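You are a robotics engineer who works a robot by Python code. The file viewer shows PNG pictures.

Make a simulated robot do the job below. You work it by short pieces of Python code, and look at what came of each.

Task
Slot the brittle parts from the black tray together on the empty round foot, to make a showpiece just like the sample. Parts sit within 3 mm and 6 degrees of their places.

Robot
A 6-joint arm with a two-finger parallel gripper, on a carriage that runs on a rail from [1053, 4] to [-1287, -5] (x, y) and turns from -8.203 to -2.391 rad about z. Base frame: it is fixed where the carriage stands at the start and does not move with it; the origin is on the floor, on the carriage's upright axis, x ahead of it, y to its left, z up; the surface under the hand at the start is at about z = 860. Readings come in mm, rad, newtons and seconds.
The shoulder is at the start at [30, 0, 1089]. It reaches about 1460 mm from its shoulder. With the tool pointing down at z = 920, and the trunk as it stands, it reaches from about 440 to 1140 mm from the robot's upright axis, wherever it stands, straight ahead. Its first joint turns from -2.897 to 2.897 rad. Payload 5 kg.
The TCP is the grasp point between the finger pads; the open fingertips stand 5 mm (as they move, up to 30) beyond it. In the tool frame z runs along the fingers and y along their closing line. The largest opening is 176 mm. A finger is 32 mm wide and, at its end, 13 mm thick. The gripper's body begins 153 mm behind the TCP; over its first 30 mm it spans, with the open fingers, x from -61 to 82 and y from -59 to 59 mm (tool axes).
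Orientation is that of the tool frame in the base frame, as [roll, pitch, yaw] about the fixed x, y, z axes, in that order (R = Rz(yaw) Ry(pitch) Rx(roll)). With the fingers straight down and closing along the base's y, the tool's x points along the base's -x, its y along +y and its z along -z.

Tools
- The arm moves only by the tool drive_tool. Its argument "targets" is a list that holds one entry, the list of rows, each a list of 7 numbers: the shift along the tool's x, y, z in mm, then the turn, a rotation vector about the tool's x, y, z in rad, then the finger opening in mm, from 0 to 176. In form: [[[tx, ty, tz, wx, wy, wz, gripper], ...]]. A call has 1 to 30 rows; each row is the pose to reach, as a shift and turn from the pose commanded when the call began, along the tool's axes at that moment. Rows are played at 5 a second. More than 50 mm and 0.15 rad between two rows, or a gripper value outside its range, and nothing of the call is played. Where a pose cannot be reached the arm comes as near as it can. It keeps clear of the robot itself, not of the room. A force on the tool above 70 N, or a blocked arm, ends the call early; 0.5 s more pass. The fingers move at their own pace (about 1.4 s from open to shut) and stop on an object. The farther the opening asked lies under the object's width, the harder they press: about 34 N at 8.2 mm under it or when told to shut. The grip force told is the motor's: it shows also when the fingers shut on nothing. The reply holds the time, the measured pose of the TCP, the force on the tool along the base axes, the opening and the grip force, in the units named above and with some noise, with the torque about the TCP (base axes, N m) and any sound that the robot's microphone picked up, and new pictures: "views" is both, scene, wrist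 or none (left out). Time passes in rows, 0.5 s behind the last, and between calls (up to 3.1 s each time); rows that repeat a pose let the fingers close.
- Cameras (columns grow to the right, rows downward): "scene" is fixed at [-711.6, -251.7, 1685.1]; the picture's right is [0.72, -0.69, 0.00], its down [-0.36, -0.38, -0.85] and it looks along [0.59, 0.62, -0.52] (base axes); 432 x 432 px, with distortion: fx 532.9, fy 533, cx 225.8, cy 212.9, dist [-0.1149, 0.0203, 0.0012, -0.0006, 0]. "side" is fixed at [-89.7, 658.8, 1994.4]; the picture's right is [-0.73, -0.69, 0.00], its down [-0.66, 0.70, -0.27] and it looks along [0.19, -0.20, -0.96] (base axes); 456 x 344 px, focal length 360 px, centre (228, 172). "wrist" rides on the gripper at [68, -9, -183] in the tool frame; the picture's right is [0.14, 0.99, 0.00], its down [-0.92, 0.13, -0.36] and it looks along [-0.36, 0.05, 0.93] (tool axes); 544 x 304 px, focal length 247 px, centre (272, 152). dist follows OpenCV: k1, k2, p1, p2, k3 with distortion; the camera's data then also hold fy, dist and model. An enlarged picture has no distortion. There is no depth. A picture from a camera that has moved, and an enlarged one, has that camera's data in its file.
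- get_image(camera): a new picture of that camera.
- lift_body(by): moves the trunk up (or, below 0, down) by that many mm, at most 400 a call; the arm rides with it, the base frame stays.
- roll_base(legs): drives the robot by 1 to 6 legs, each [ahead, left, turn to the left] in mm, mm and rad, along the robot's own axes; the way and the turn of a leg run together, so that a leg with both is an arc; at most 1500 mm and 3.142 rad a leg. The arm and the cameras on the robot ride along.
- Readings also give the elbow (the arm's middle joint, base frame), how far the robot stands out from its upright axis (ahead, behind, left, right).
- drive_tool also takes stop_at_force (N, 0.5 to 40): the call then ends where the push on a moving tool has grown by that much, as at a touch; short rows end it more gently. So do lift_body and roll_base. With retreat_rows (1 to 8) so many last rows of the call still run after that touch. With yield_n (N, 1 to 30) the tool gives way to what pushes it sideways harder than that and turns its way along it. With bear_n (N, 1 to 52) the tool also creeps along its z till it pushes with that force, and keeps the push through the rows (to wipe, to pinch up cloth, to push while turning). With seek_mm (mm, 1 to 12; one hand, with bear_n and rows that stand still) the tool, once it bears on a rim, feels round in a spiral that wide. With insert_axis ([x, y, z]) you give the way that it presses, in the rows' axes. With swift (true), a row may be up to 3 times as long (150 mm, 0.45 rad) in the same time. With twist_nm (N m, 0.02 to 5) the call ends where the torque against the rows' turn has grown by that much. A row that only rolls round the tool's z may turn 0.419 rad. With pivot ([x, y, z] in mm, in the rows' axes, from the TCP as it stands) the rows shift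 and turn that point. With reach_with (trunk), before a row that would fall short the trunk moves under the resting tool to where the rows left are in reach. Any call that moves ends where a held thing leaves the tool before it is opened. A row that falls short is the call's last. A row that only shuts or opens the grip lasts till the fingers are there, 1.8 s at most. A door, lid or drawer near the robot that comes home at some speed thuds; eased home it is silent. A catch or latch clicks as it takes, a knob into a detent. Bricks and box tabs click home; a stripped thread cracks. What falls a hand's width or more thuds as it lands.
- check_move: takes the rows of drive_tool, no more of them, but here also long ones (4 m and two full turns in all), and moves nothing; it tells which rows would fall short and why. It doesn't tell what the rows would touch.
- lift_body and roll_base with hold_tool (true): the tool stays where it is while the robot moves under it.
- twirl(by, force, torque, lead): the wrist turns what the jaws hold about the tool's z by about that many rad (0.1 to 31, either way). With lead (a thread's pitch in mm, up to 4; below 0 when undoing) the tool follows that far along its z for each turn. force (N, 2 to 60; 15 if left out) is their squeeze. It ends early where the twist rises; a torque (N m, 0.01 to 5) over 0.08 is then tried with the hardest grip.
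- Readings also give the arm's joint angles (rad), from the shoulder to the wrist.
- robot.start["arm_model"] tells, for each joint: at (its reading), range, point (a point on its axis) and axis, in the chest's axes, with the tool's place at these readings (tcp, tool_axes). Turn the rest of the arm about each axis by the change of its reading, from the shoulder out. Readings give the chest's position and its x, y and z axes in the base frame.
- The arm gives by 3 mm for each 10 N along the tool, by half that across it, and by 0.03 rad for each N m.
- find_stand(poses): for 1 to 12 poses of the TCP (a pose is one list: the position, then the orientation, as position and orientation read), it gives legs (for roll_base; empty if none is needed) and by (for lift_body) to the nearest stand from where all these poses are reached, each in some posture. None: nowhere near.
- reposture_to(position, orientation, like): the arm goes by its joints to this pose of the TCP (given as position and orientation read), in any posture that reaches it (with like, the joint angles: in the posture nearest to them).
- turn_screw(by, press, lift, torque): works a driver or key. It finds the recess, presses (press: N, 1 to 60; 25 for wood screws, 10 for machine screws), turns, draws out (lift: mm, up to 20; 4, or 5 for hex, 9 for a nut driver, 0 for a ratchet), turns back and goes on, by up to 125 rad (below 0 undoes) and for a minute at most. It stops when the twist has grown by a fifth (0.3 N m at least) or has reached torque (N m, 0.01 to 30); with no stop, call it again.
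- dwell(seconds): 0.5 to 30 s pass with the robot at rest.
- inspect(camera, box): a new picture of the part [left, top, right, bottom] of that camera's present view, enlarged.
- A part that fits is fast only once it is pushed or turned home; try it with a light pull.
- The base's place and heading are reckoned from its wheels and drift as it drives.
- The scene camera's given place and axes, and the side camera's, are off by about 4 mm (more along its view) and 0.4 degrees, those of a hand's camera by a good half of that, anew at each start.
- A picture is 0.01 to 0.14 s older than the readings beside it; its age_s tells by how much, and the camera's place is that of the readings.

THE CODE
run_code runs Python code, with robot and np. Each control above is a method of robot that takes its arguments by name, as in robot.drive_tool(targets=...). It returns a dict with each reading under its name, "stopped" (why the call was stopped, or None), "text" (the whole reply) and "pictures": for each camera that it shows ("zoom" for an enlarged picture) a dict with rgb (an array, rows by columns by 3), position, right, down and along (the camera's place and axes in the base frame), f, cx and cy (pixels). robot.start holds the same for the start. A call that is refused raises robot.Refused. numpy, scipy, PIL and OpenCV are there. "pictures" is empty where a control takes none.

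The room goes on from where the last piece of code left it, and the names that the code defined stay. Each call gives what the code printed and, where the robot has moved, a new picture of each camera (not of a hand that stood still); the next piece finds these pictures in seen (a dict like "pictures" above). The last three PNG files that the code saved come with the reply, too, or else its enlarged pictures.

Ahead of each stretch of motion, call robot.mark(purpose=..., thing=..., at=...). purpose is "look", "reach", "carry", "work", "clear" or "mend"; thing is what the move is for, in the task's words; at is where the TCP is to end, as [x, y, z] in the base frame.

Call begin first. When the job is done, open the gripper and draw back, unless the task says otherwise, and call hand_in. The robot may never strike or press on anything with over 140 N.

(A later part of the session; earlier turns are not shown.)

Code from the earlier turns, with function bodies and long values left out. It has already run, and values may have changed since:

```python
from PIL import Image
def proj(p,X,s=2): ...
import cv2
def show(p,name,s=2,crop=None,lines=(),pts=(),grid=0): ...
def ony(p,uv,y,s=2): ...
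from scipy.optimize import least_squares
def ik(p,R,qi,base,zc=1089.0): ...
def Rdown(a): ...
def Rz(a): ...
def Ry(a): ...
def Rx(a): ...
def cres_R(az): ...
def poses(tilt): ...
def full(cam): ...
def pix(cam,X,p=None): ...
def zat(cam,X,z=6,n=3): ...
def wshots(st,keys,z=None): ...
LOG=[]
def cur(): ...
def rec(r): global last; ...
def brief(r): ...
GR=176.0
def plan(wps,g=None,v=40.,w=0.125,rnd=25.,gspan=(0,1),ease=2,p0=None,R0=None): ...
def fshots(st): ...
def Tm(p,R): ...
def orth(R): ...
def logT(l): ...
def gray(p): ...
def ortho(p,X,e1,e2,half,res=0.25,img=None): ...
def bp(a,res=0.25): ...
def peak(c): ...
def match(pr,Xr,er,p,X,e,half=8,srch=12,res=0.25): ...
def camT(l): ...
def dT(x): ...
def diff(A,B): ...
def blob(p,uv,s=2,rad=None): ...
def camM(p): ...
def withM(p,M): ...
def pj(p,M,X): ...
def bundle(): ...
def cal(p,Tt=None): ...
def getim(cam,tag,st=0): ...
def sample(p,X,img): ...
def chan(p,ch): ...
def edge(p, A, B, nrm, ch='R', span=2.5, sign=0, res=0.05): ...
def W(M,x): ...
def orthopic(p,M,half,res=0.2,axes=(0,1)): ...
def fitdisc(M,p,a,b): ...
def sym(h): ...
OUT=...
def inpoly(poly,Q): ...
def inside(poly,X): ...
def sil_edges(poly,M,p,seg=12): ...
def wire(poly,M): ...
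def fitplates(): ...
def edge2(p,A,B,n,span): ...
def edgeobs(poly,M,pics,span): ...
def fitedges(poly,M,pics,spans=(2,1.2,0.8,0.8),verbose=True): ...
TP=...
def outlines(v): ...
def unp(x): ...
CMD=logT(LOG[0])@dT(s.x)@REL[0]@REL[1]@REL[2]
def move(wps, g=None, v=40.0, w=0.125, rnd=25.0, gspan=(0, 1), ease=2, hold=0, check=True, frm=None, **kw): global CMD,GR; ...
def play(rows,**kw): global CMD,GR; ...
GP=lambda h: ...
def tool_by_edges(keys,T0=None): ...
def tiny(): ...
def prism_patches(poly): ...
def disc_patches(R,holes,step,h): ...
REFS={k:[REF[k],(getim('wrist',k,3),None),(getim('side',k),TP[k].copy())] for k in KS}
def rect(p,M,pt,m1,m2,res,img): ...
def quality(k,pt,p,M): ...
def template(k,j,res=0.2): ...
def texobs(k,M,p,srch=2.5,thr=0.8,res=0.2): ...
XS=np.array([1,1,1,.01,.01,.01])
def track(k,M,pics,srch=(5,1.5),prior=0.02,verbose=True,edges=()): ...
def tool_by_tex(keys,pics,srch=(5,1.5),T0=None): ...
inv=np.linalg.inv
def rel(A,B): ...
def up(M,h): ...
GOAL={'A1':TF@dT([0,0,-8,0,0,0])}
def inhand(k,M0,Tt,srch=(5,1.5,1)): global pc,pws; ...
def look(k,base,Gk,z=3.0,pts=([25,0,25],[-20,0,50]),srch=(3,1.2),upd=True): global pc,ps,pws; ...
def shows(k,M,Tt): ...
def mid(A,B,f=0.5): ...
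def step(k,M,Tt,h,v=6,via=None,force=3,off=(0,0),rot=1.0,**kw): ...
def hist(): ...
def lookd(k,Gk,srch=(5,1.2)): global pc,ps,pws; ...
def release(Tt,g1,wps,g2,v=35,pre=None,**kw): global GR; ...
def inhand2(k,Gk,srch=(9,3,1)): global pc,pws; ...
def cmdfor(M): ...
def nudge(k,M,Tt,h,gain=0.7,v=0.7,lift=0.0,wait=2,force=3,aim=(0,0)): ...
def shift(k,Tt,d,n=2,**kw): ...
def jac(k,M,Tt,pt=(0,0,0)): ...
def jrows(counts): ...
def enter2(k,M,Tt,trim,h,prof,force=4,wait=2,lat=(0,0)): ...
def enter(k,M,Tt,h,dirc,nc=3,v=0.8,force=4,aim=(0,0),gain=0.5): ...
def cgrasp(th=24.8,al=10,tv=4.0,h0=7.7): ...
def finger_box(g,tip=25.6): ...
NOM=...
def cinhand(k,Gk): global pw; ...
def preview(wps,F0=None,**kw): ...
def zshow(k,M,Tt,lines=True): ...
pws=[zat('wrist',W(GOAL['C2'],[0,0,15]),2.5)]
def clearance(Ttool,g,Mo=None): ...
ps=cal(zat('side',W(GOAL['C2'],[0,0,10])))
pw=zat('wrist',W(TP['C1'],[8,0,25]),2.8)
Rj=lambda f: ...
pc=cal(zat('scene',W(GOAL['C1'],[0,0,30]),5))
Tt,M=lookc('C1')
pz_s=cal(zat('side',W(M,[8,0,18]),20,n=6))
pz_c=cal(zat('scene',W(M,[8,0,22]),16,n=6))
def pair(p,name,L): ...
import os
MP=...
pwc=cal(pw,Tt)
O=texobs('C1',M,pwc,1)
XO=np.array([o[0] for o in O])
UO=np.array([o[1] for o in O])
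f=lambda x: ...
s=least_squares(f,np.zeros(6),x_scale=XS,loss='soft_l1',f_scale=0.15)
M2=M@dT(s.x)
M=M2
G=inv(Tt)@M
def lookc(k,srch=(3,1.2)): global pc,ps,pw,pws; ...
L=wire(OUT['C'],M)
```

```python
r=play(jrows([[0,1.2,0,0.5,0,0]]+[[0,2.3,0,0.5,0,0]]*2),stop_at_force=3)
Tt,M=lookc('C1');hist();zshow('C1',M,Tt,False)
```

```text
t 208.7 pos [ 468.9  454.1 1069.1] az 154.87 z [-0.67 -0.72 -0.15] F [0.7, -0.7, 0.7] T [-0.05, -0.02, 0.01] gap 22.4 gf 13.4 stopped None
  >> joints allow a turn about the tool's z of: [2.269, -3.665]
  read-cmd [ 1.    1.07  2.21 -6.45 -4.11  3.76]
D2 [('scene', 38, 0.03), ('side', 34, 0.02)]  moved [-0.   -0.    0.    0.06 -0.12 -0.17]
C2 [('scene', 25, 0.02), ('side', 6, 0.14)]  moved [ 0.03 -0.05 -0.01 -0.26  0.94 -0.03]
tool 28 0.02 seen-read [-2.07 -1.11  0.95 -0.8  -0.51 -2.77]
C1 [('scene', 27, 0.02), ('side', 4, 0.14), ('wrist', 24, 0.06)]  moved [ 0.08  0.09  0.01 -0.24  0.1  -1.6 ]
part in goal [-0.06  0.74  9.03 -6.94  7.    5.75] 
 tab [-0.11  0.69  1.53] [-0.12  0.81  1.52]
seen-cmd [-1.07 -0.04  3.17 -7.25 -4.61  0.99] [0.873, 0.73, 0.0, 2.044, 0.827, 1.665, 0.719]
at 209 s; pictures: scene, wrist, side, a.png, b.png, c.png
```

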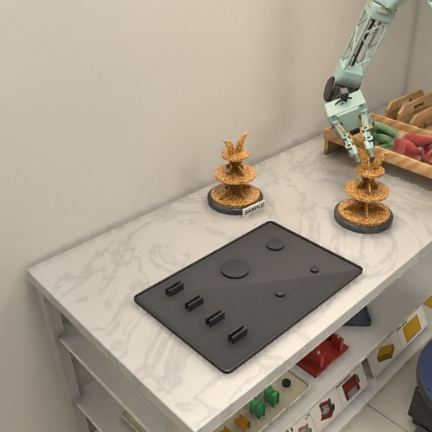

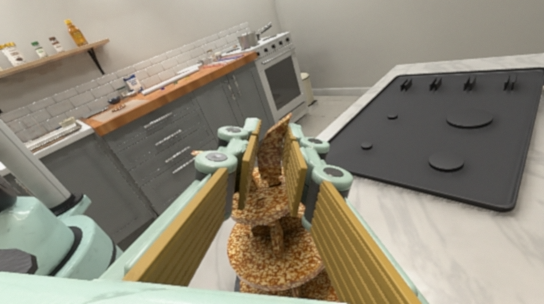

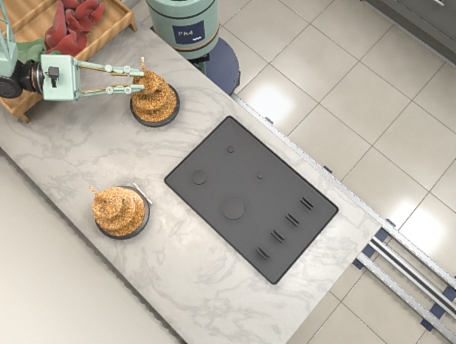

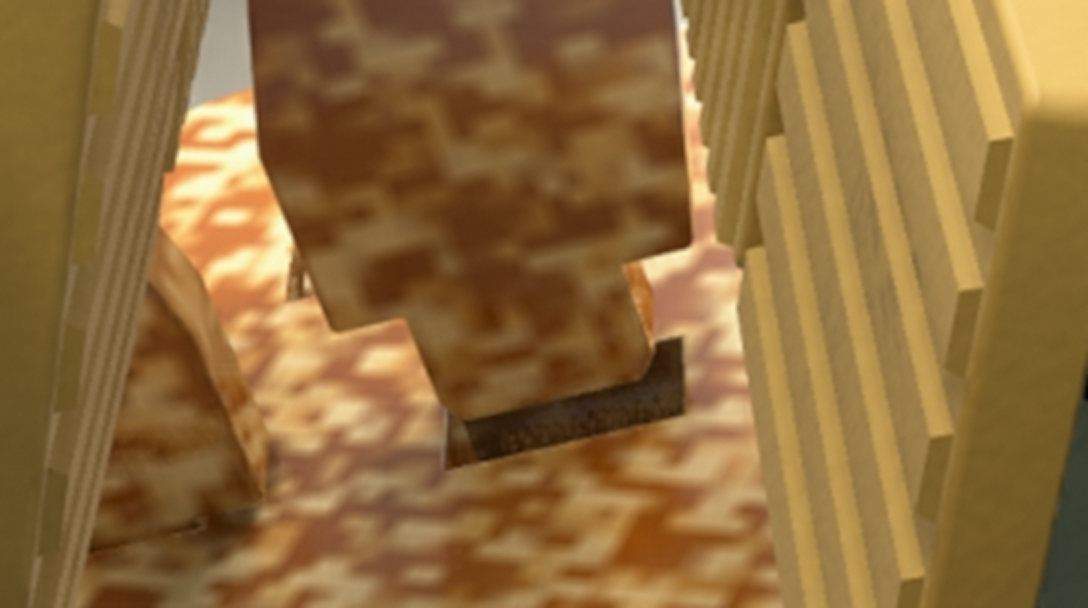

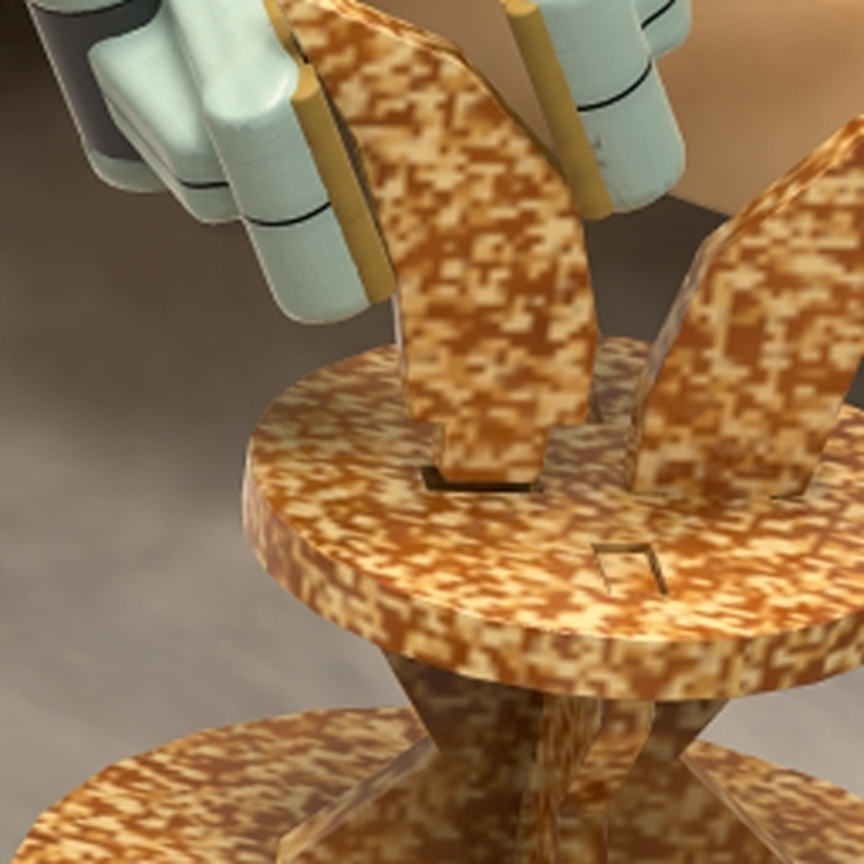

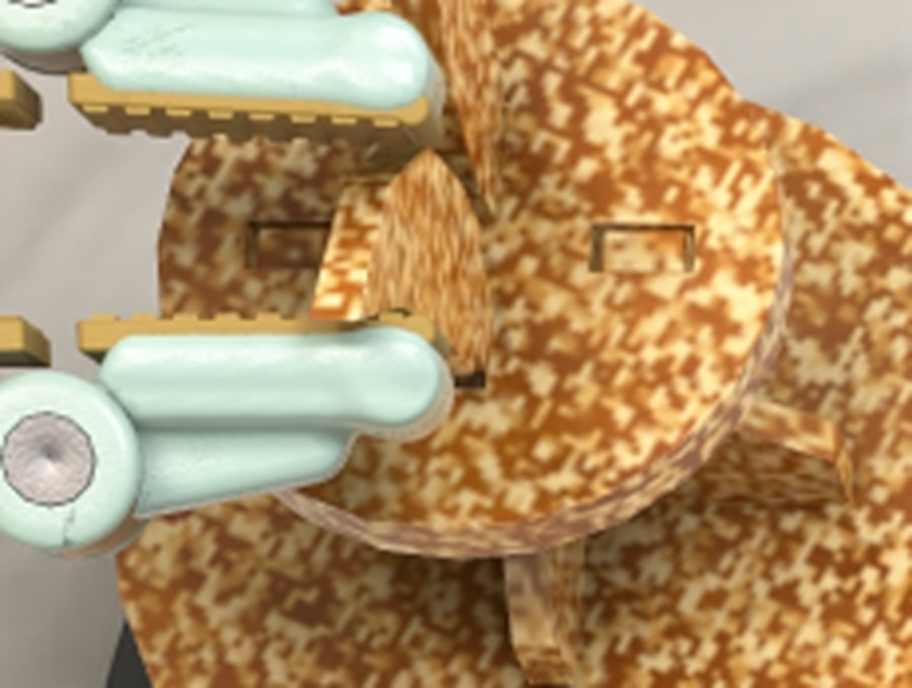

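```python
r=play(jrows([[0.45,0,0,0,-0.7,0]]*3),stop_at_force=3)
Tt,M=lookc('C1');hist();tiny()
```

```text
t 209.5 pos [ 469.5  454.9 1068.2] az 154.93 z [-0.67 -0.72 -0.15] F [0.5, 0.0, -0.9] T [-0.01, 0.0, -0.01] gap 22.4 gf 13.3 stopped None
  >> mean force: [-0.12, 0.06, 0.1]
  >> joints allow a turn about the tool's z of: [2.269, -3.665]
  read-cmd [ 1.19  1.41  1.83 -6.82 -3.47  4.47]
D2 [('scene', 38, 0.03), ('side', 34, 0.02)]  moved [ 0.    0.   -0.   -0.03  0.09  0.04]
C2 [('scene', 25, 0.03), ('side', 6, 0.14)]  moved [-0.01 -0.01  0.   -0.15  0.29 -0.18]
tool 27 0.023 seen-read [-1.9  -1.19  0.89 -1.02 -0.16 -1.96]
C1 [('scene', 27, 0.02), ('side', 3, 0.11), ('wrist', 23, 0.07)]  moved [ 0.11  0.14  0.05 -1.29  1.44  1.72]
part in goal [-0.03 -0.39  8.1  -5.69  6.43  9.1 ] 
 tab [-0.08 -0.43  0.6 ] [-0.1  -0.27  0.55]
seen-cmd [-0.71  0.22  2.72 -7.85 -3.62  2.51] [0.874, 0.731, 0.0, 2.044, 0.826, 1.665, 0.719]
at 210 s; pictures: scene, wrist, side, t.png
```

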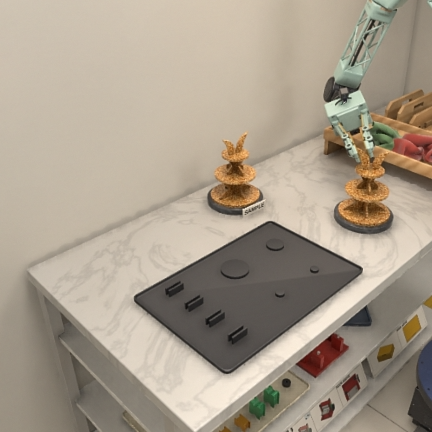

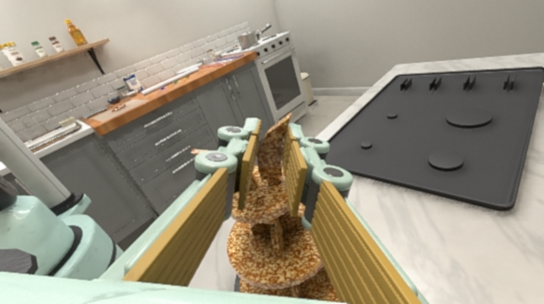

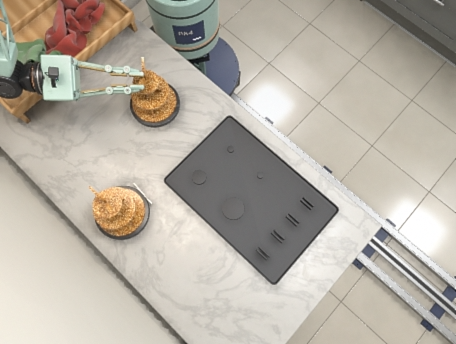

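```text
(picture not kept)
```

```python
r=enter('C1',M,Tt,0.9,[0,1,0,0,0,0],nc=2.5,force=3.5,gain=0.6,aim=(0.15,0))
Tt,M=lookc('C1');hist();zshow('C1',M,Tt,False);print('finger room',[clearance(M@inv(G),g) for g in (22.4,28)],rel(TP['C2'],NOM['C2']))
```

```text
t 212.0 pos [ 468.5  455.4 1061.2] az 154.76 z [-0.67 -0.72 -0.15] F [-0.7, 0.9, -0.7] T [-0.01, 0.02, 0.03] gap 22.4 gf 13.9 stopped None
  >> joints allow a turn about the tool's z of: [2.269, -3.665]
  read-cmd [ 0.46  1.93  2.03 -7.65 -3.08  3.25]
D2 [('scene', 35, 0.03), ('side', 31, 0.02)]  moved [-0.1  -0.12 -0.   -0.14  0.09  3.47]
C2 [('scene', 25, 0.02), ('side', 8, 0.16)]  moved [-0.02 -0.06 -0.03 -0.35  0.91  0.88]
tool 22 0.02 seen-read [-1.55 -2.18  0.78 -0.97  0.18 -1.31]
C1 [('scene', 25, 0.03), ('side', 2, 0.2), ('wrist', 23, 0.09)]  moved [ 0.29  0.39  0.27 -2.59  3.43  3.91]
part in goal [ 0.12  0.17  1.22 -2.3   6.07 10.74] 
 tab [ 0.08  0.15 -6.28] [-0.01  0.6  -6.55]
seen-cmd [-1.09 -0.25  2.81 -8.62 -2.89  1.95] [0.873, 0.74, 0.0, 2.044, 0.826, 1.658, 0.712]
finger room [5.23786478063634, 4.206072010825568] [-0.01  0.01 -0.1  -1.56  6.3  -2.57]
at 212 s; pictures: scene, wrist, side, a.png, b.png, c.png
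```

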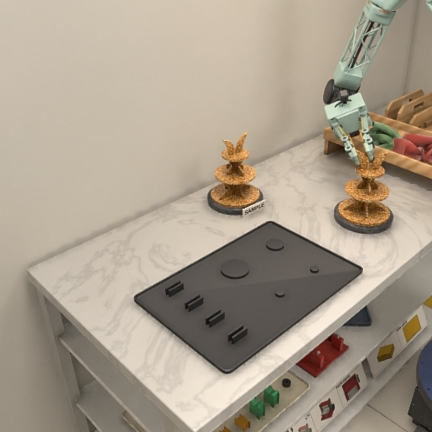

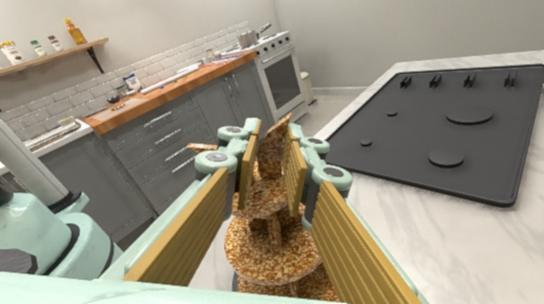

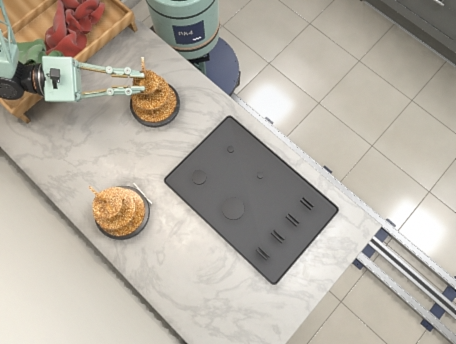

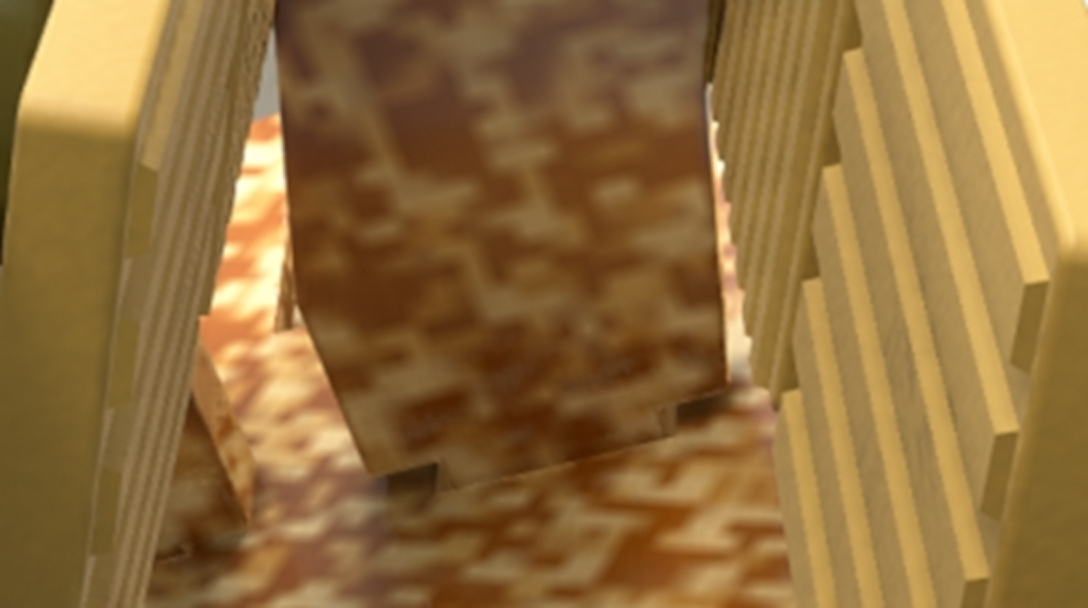

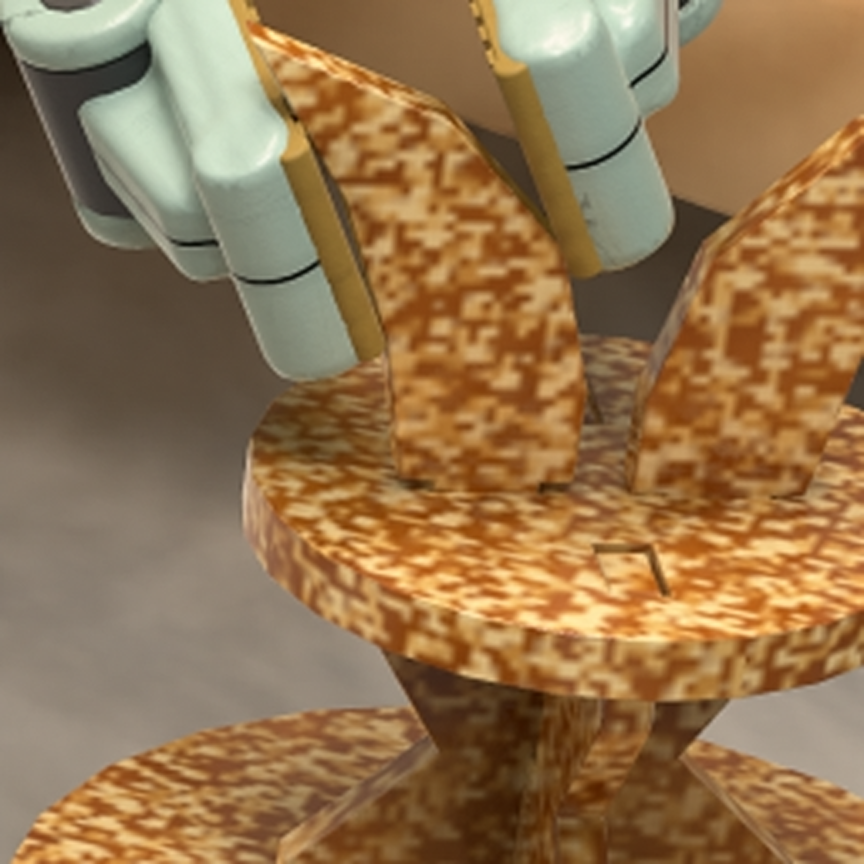

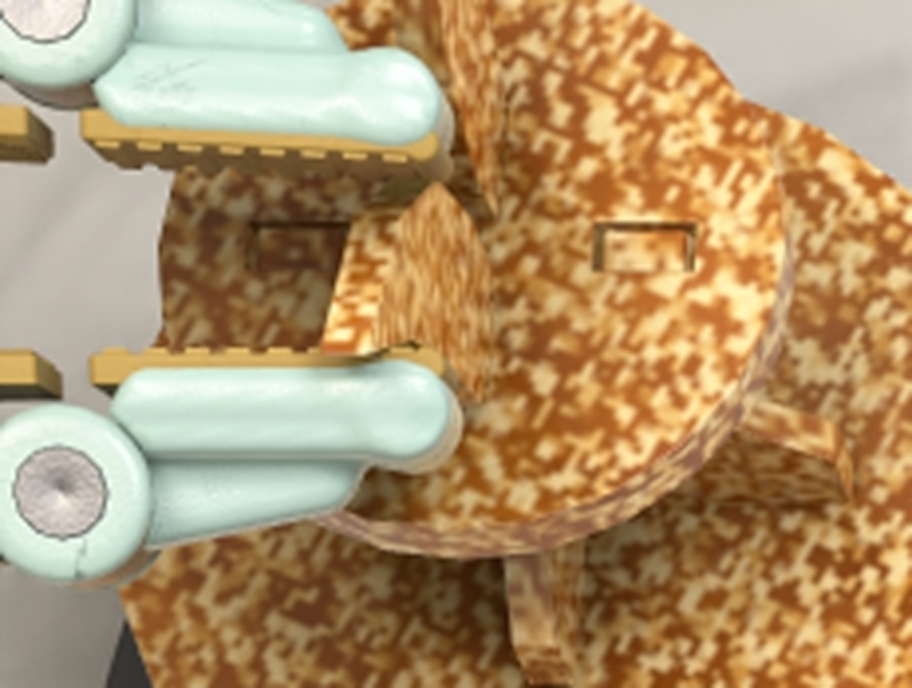

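```python
print(np.round(Tt,3)); print(np.round(CMD,3)); print(GR)
print(rel(M,NOM['C1']))
```

```text
[[  -0.41   -0.61   -0.68  466.95]
 [   0.2     0.66   -0.72  453.22]
 [   0.89   -0.43   -0.15 1061.98]
 [   0.      0.      0.      1.  ]]
[[  -0.41   -0.61   -0.68  468.04]
 [   0.19    0.67   -0.72  453.47]
 [   0.89   -0.42   -0.16 1059.17]
 [   0.      0.      0.      1.  ]]
18.0
[ 0.16 -0.13  1.22 -2.68  6.24  7.56]
at 212 s; pictures: none, as the robot has not moved
```

```python
TP['C1']=M.copy();Tb=Tt@dT([0,0,-45,0,0,0])
robot.mark(purpose='clear',thing='second brittle crescent',at=[float(x) for x in Tb[:3,3]])
r=release(Tt,29,[Tb],29,pre=[0,0,-0.7],v=12)
print(r['text'])
```

```text
t 214.4 pos [ 498.6  487.  1067.7] az 154.81 z [-0.68 -0.72 -0.16] F [0.4, 0.0, 0.0] T [-0.09, 0.02, 0.06] gap 28.8 gf 0.1 stopped None
  >> joints allow a turn about the tool's z of: [2.269, -3.665]
  read-cmd [ 0.11  1.17  1.44 -5.17 -3.13 -0.2 ]
clock: 214.4
position: [498.6, 487.0, 1067.7]
orientation: [-1.921, -1.099, 2.702]
force: [0.4, 0.0, 0.0]
ft_torque: [-0.09, 0.02, 0.06]
finger_gap: 28.8
grasp_force: 0.1
joint angles: [0.918, 0.752, 0.0, 1.972, 0.787, 1.71, 0.744]
elbow: [729.7, 496.5, 1530.0]
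joints allow a turn about the tool's z of: [2.269, -3.665]
trunk travel left (down, up): [-56.0, 294.0]
robot x, y, heading: [774.9, 6.4, 2.53]
stands out: [1948.0, 492.0, 1435.0, 621.0]
chest position: [774.4, 2.1, 1089.1]
chest axes: [[-0.8181, 0.5751, -0.0001], [-0.5751, -0.8181, 0.0001], [0.0, 0.0001, 1.0]]
at 214 s; pictures: scene, wrist, side
```

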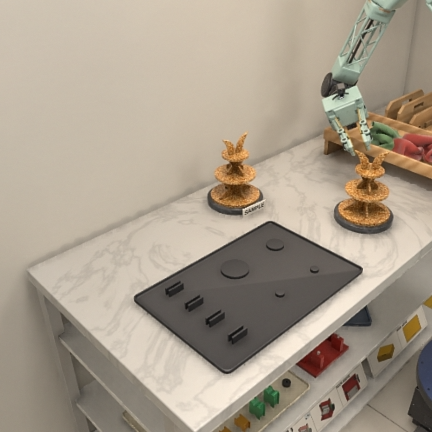

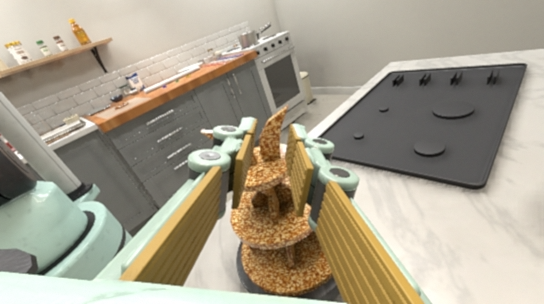

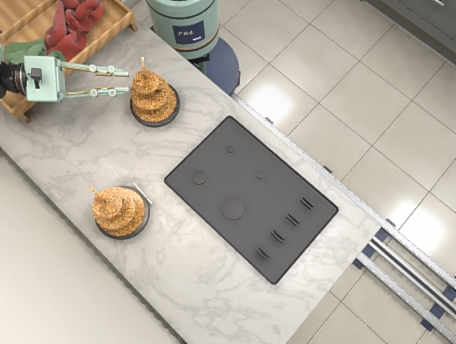

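```python
Xtop=np.array([470,421,1040.]);Xlow=np.array([470,421,930.])
pc=cal(zat('scene',Xtop));ps=cal(zat('side',Xtop));pc2=cal(zat('scene',Xlow));ps2=cal(zat('side',Xlow))
FIN={}
for k in ['A1','B1','D1','A2','B2','D2','C2','C1']:
    P=[pc2,ps2] if k in('A1','B1','D1') else [pc,ps]
    try:
        FIN[k]=track(k,TP[k],P,srch=(3,1),prior=0.05);print('   ',k,'vs nominal',rel(FIN[k],NOM[k]))
    except Exception as e: print(k,'err',e)
pa=cal(zat('scene',np.array([470,421,965.]),z=4.5));pb=cal(zat('scene',np.array([273,750,965.]),z=4.5))
im=np.hstack([np.clip(pa['rgb'],0,255),np.clip(pb['rgb'],0,255)]).astype(np.uint8)
Image.fromarray(cv2.resize(im,None,fx=1.6,fy=1.6,interpolation=cv2.INTER_CUBIC)).save('a.png')
pa2=cal(zat('side',np.array([470,421,965.]),z=4));pb2=cal(zat('side',np.array([273,750,965.]),z=4))
im=np.hstack([np.clip(pa2['rgb'],0,255),np.clip(pb2['rgb'],0,255)]).astype(np.uint8)
Image.fromarray(cv2.resize(im,None,fx=1.6,fy=1.6,interpolation=cv2.INTER_CUBIC)).save('b.png')
show(pc,'c.png')
```

```text
A1 [('scene', 16, 0.05), ('side', 2, 0.04)]  moved [ 0.06 -0.02  0.01 -0.46  0.55  0.52]
    A1 vs nominal [ 0.63  0.24 -0.01  0.53  1.    4.82]
B1 [('scene', 2, 0.02)]  moved [ 0.01  0.05  0.18  5.12  0.03 -4.13]
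    B1 vs nominal [-0.05 -0.27  0.18  4.43 -4.19 -0.84]
D1 [('scene', 27, 0.02), ('side', 26, 0.02)]  moved [ 0.06 -0.03 -0.08  0.07 -0.23  0.07]
    D1 vs nominal [-0.01  0.12  0.03 -0.04  0.1  -0.94]
A2 [('scene', 4, 0.05), ('side', 4, 0.09)]  moved [-0.13 -0.11 -0.04  2.87 -0.24  0.37]
    A2 vs nominal [ 0.31  0.24  0.18  0.28 -4.33 -2.33]
B2 [('scene', 6, 0.05)]  moved [ 0.07 -0.05 -0.12 -1.57  0.59 -4.11]
    B2 vs nominal [-0.16  0.57  0.07  0.7  -9.02 -5.82]
D2 [('scene', 33, 0.02), ('side', 49, 0.03)]  moved [-0.06  0.04  0.09  0.08 -0.05 -0.06]
    D2 vs nominal [ 0.08  0.05  0.06 -0.02 -0.39  0.2 ]
C2 [('scene', 25, 0.02), ('side', 8, 0.11)]  moved [-0.1   0.05  0.09  0.57 -2.03  2.72]
    C2 vs nominal [-0.11 -0.03 -0.02  0.31  5.34  0.15]
C1 [('scene', 24, 0.02), ('side', 3, 0.03)]  moved [-0.14  0.13 -1.15  5.98 -5.   -3.73]
    C1 vs nominal [  0.34  -0.11   0.07 -10.41   5.34   3.8 ]
at 214 s; pictures: a.png, b.png, c.png
```

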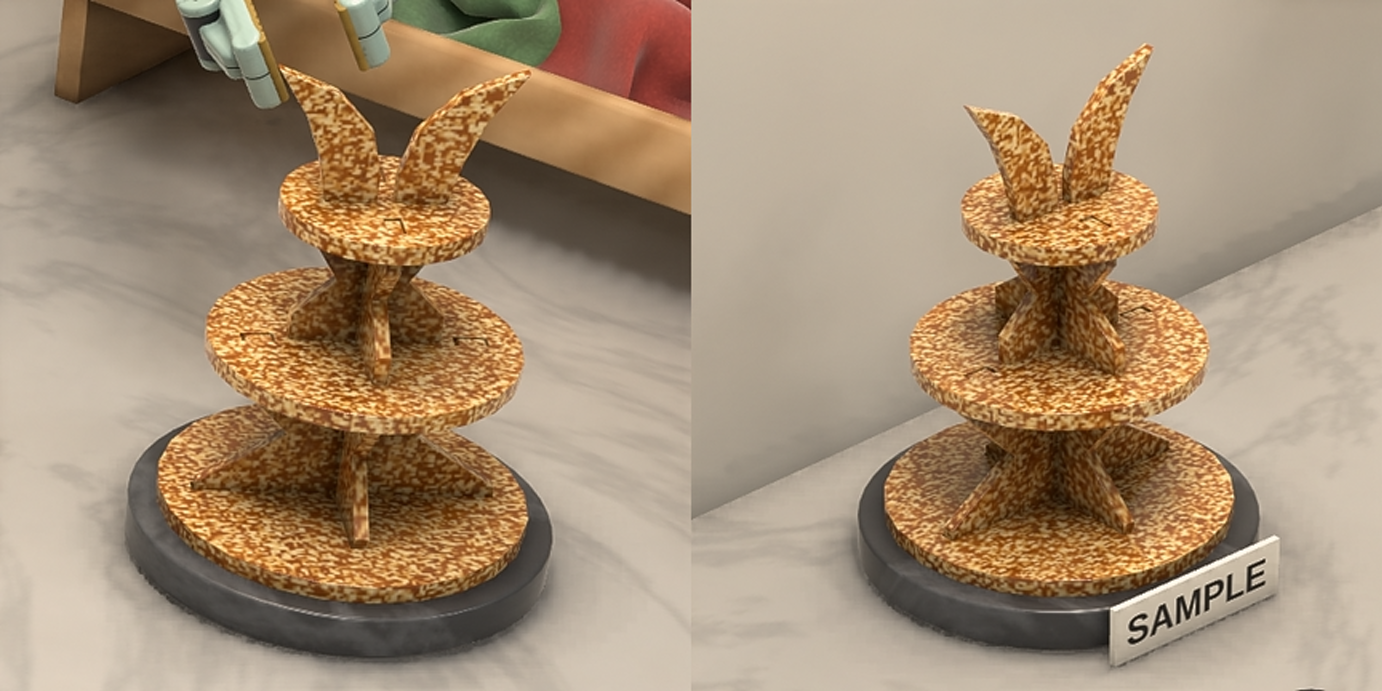

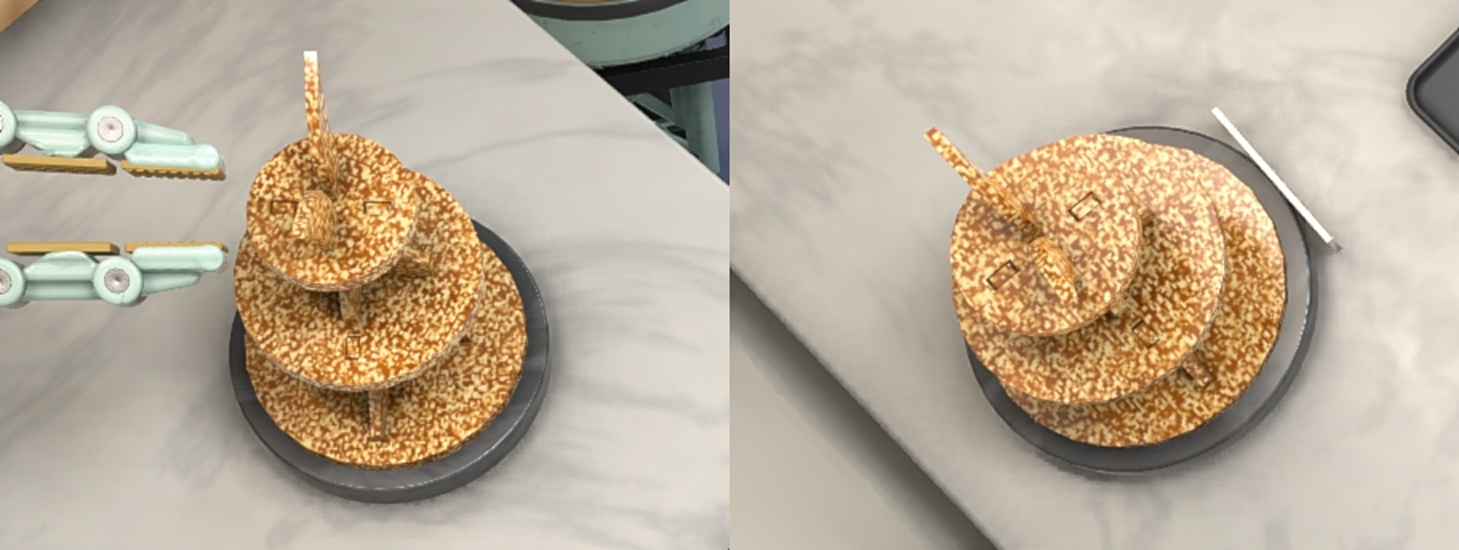

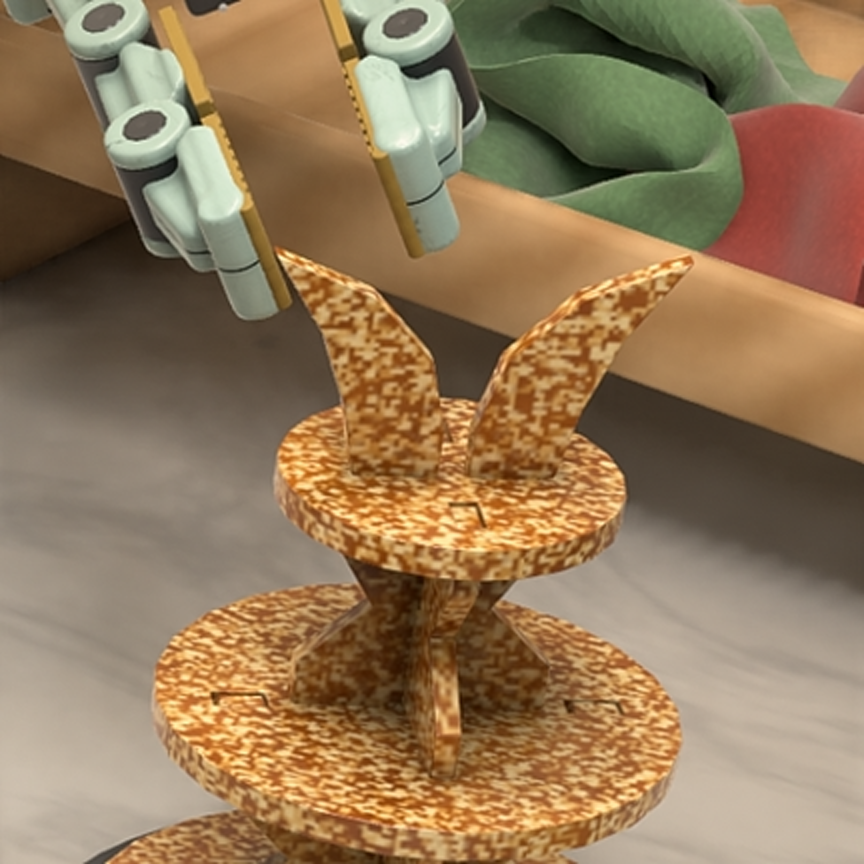

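```python
Te=up(CMD@dT([0,0,-15,0,0,0]),140)
robot.mark(purpose='clear',thing='finished showpiece',at=[float(x) for x in Te[:3,3]])
r=move([Te],g=100,v=25,gspan=(0.4,1))
print(r['text'])
```

```text
t 216.3 pos [ 507.6  498.7 1211.2] az 155.96 z [-0.67 -0.72 -0.16] F [0.4, -0.2, -0.7] T [0.08, -0.03, -0.03] gap 100.4 gf 0.1 stopped None
  >> joints allow a turn about the tool's z of: [2.094, -3.84]
  read-cmd [ -1.04   2.08   2.58  -0.18 -10.92   4.65]
clock: 216.3
position: [507.6, 498.7, 1211.2]
orientation: [-1.938, -1.094, 2.722]
force: [0.4, -0.2, -0.7]
ft_torque: [0.08, -0.03, -0.03]
finger_gap: 100.4
grasp_force: 0.1
joint angles: [0.932, 0.579, 0.0, 1.895, 0.812, 1.881, 0.923]
elbow: [740.8, 413.0, 1606.9]
joints allow a turn about the tool's z of: [2.094, -3.84]
trunk travel left (down, up): [-56.0, 294.0]
robot x, y, heading: [774.9, 6.4, 2.53]
stands out: [1948.0, 492.0, 1435.0, 636.0]
chest position: [774.5, 1.9, 1089.1]
chest axes: [[-0.8181, 0.5751, 0.0], [-0.5751, -0.8181, -0.0001], [0.0, -0.0001, 1.0]]
at 216 s; pictures: scene, wrist, side
```

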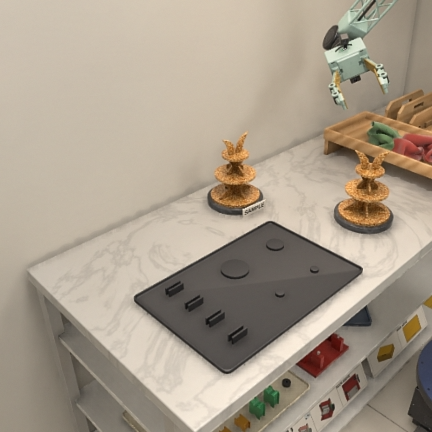

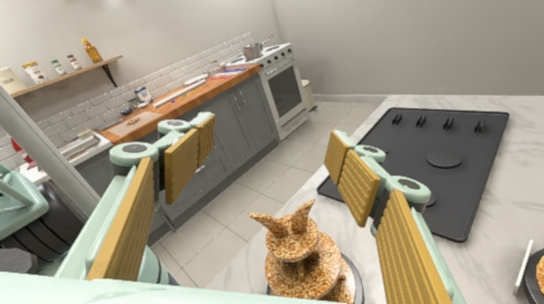

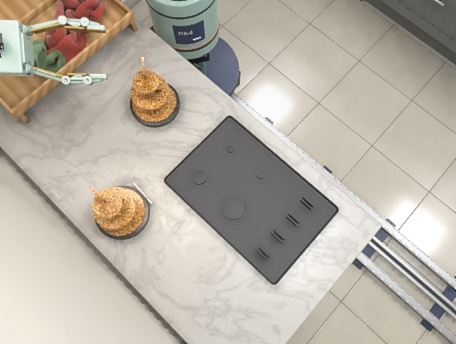

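```python
pc=cal(zat('scene',Xtop));ps=cal(zat('side',Xtop))
for k in ['D2','C2','C1']:
    FIN[k]=track(k,FIN[k],[pc,ps],srch=(3,1),prior=0.05);print('   ',k,'vs nominal',rel(FIN[k],NOM[k]))
S=robot.start['pictures'];print(S.keys())
for cam,nm in (('scene','a.png'),('side','b.png')):
    if cam in S:
        im=np.hstack([S[cam]['rgb'],seen[cam]['rgb']]).astype(np.uint8)
        Image.fromarray(cv2.resize(im,None,fx=1.7,fy=1.7,interpolation=cv2.INTER_CUBIC)).save(nm)
show(pc,'c.png')
```

```text
D2 [('scene', 33, 0.02), ('side', 49, 0.03)]  moved [-0.    0.   -0.   -0.09  0.04  0.01]
    D2 vs nominal [ 0.08  0.05  0.06 -0.05 -0.29  0.21]
C2 [('scene', 25, 0.02), ('side', 8, 0.11)]  moved [ 0.01  0.   -0.    0.14 -0.29  0.44]
    C2 vs nominal [-0.11 -0.02 -0.02  0.61  5.24  0.6 ]
C1 [('scene', 24, 0.02), ('side', 3, 0.03)]  moved [ 0.01  0.    0.    0.49 -0.71 -1.56]
    C1 vs nominal [  0.34  -0.12   0.07 -11.25   5.47   2.24]
dict_keys(['scene', 'wrist', 'side'])
at 216 s; pictures: a.png, b.png, c.png
```

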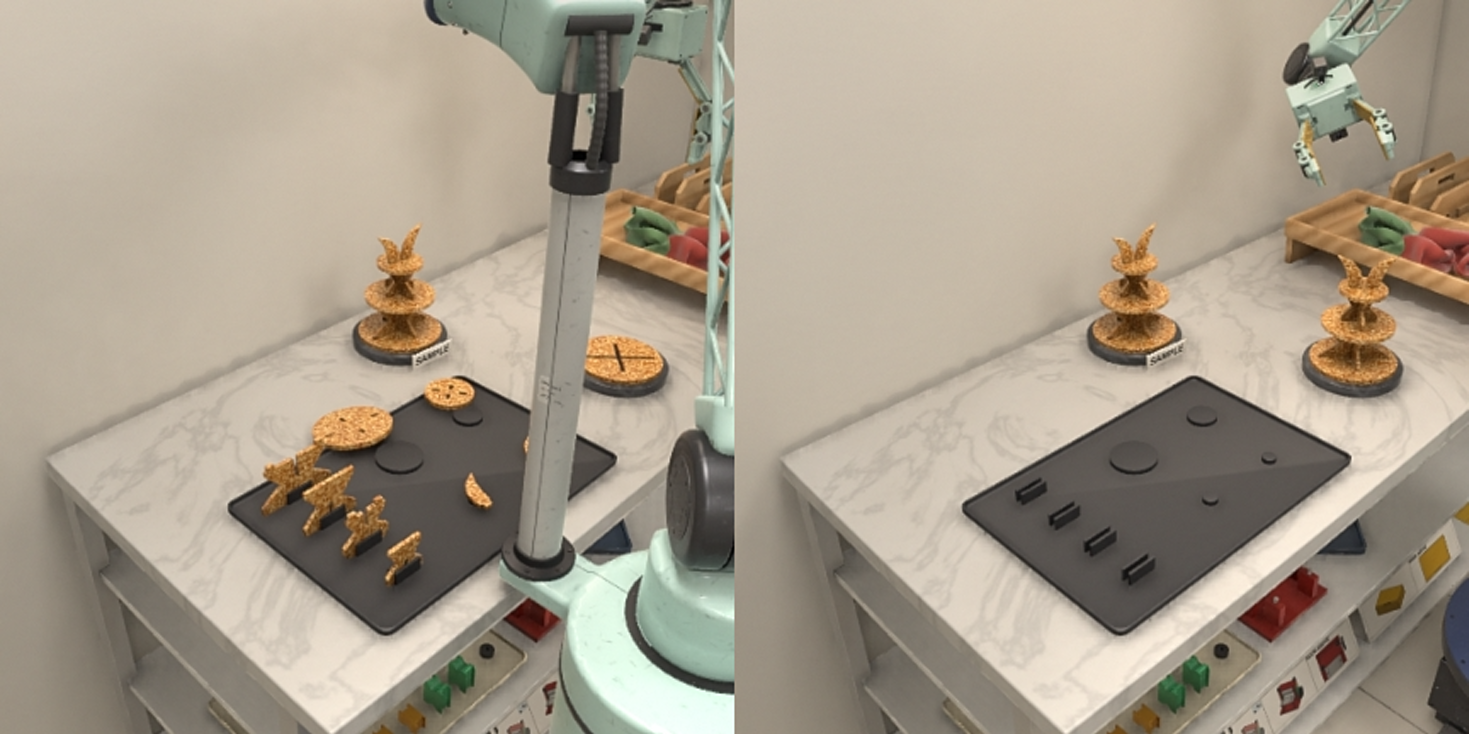

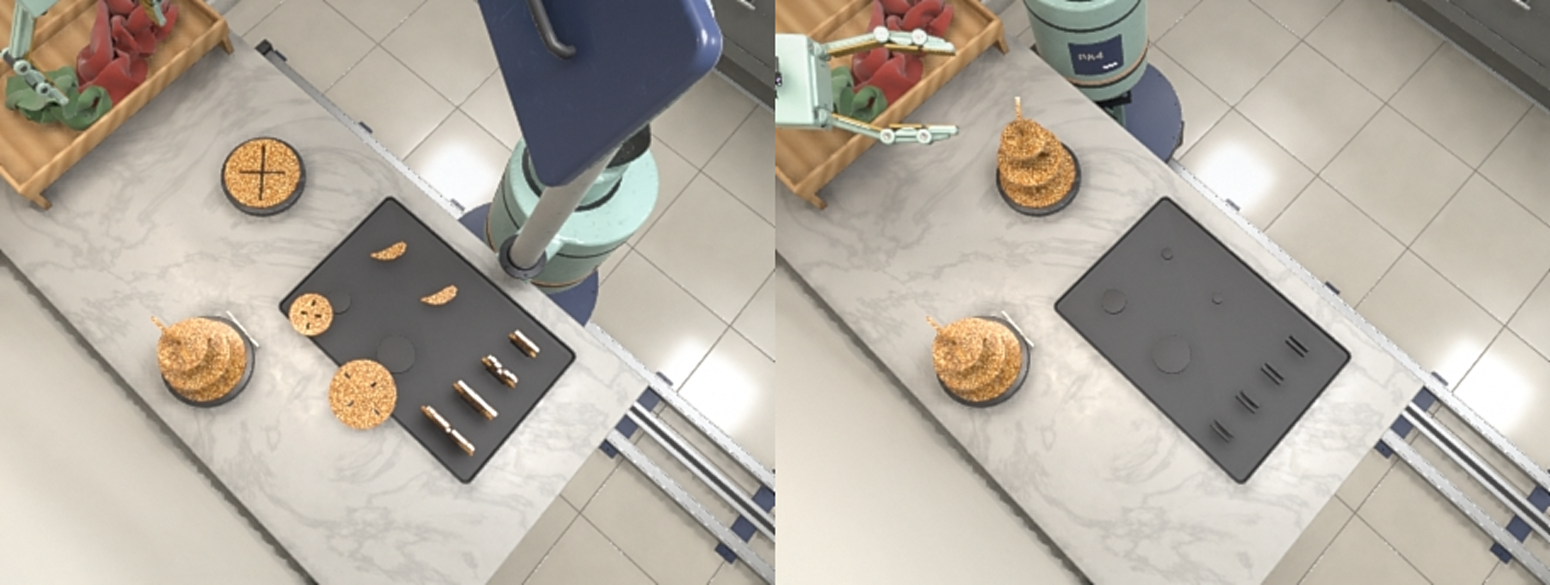

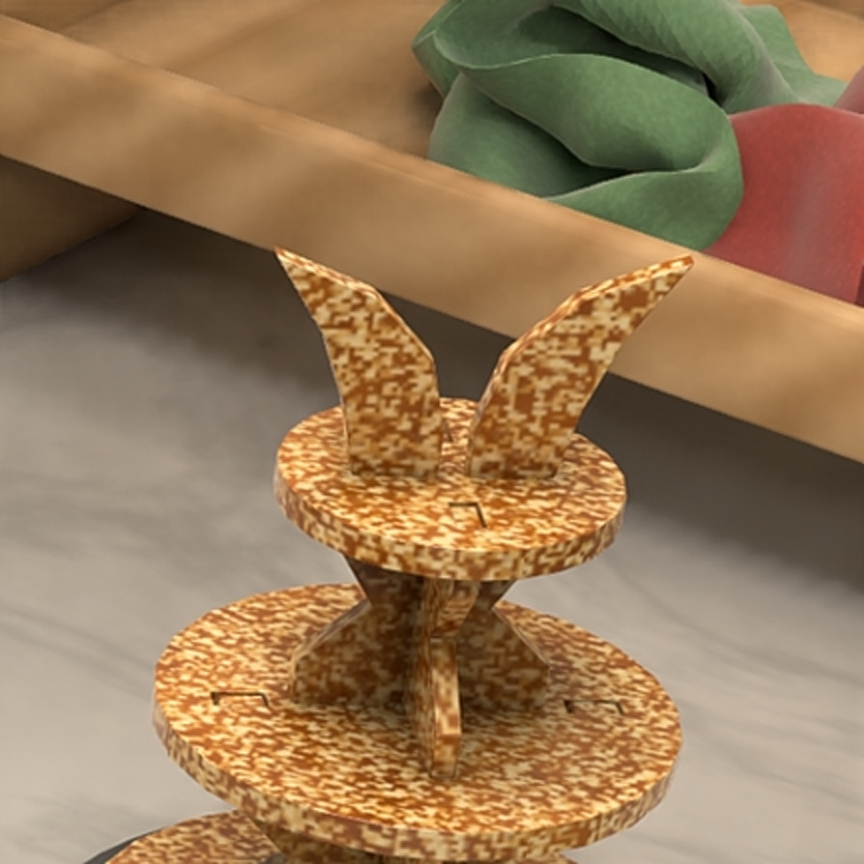

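Request:
hand_in()

```text
Handed in.
```

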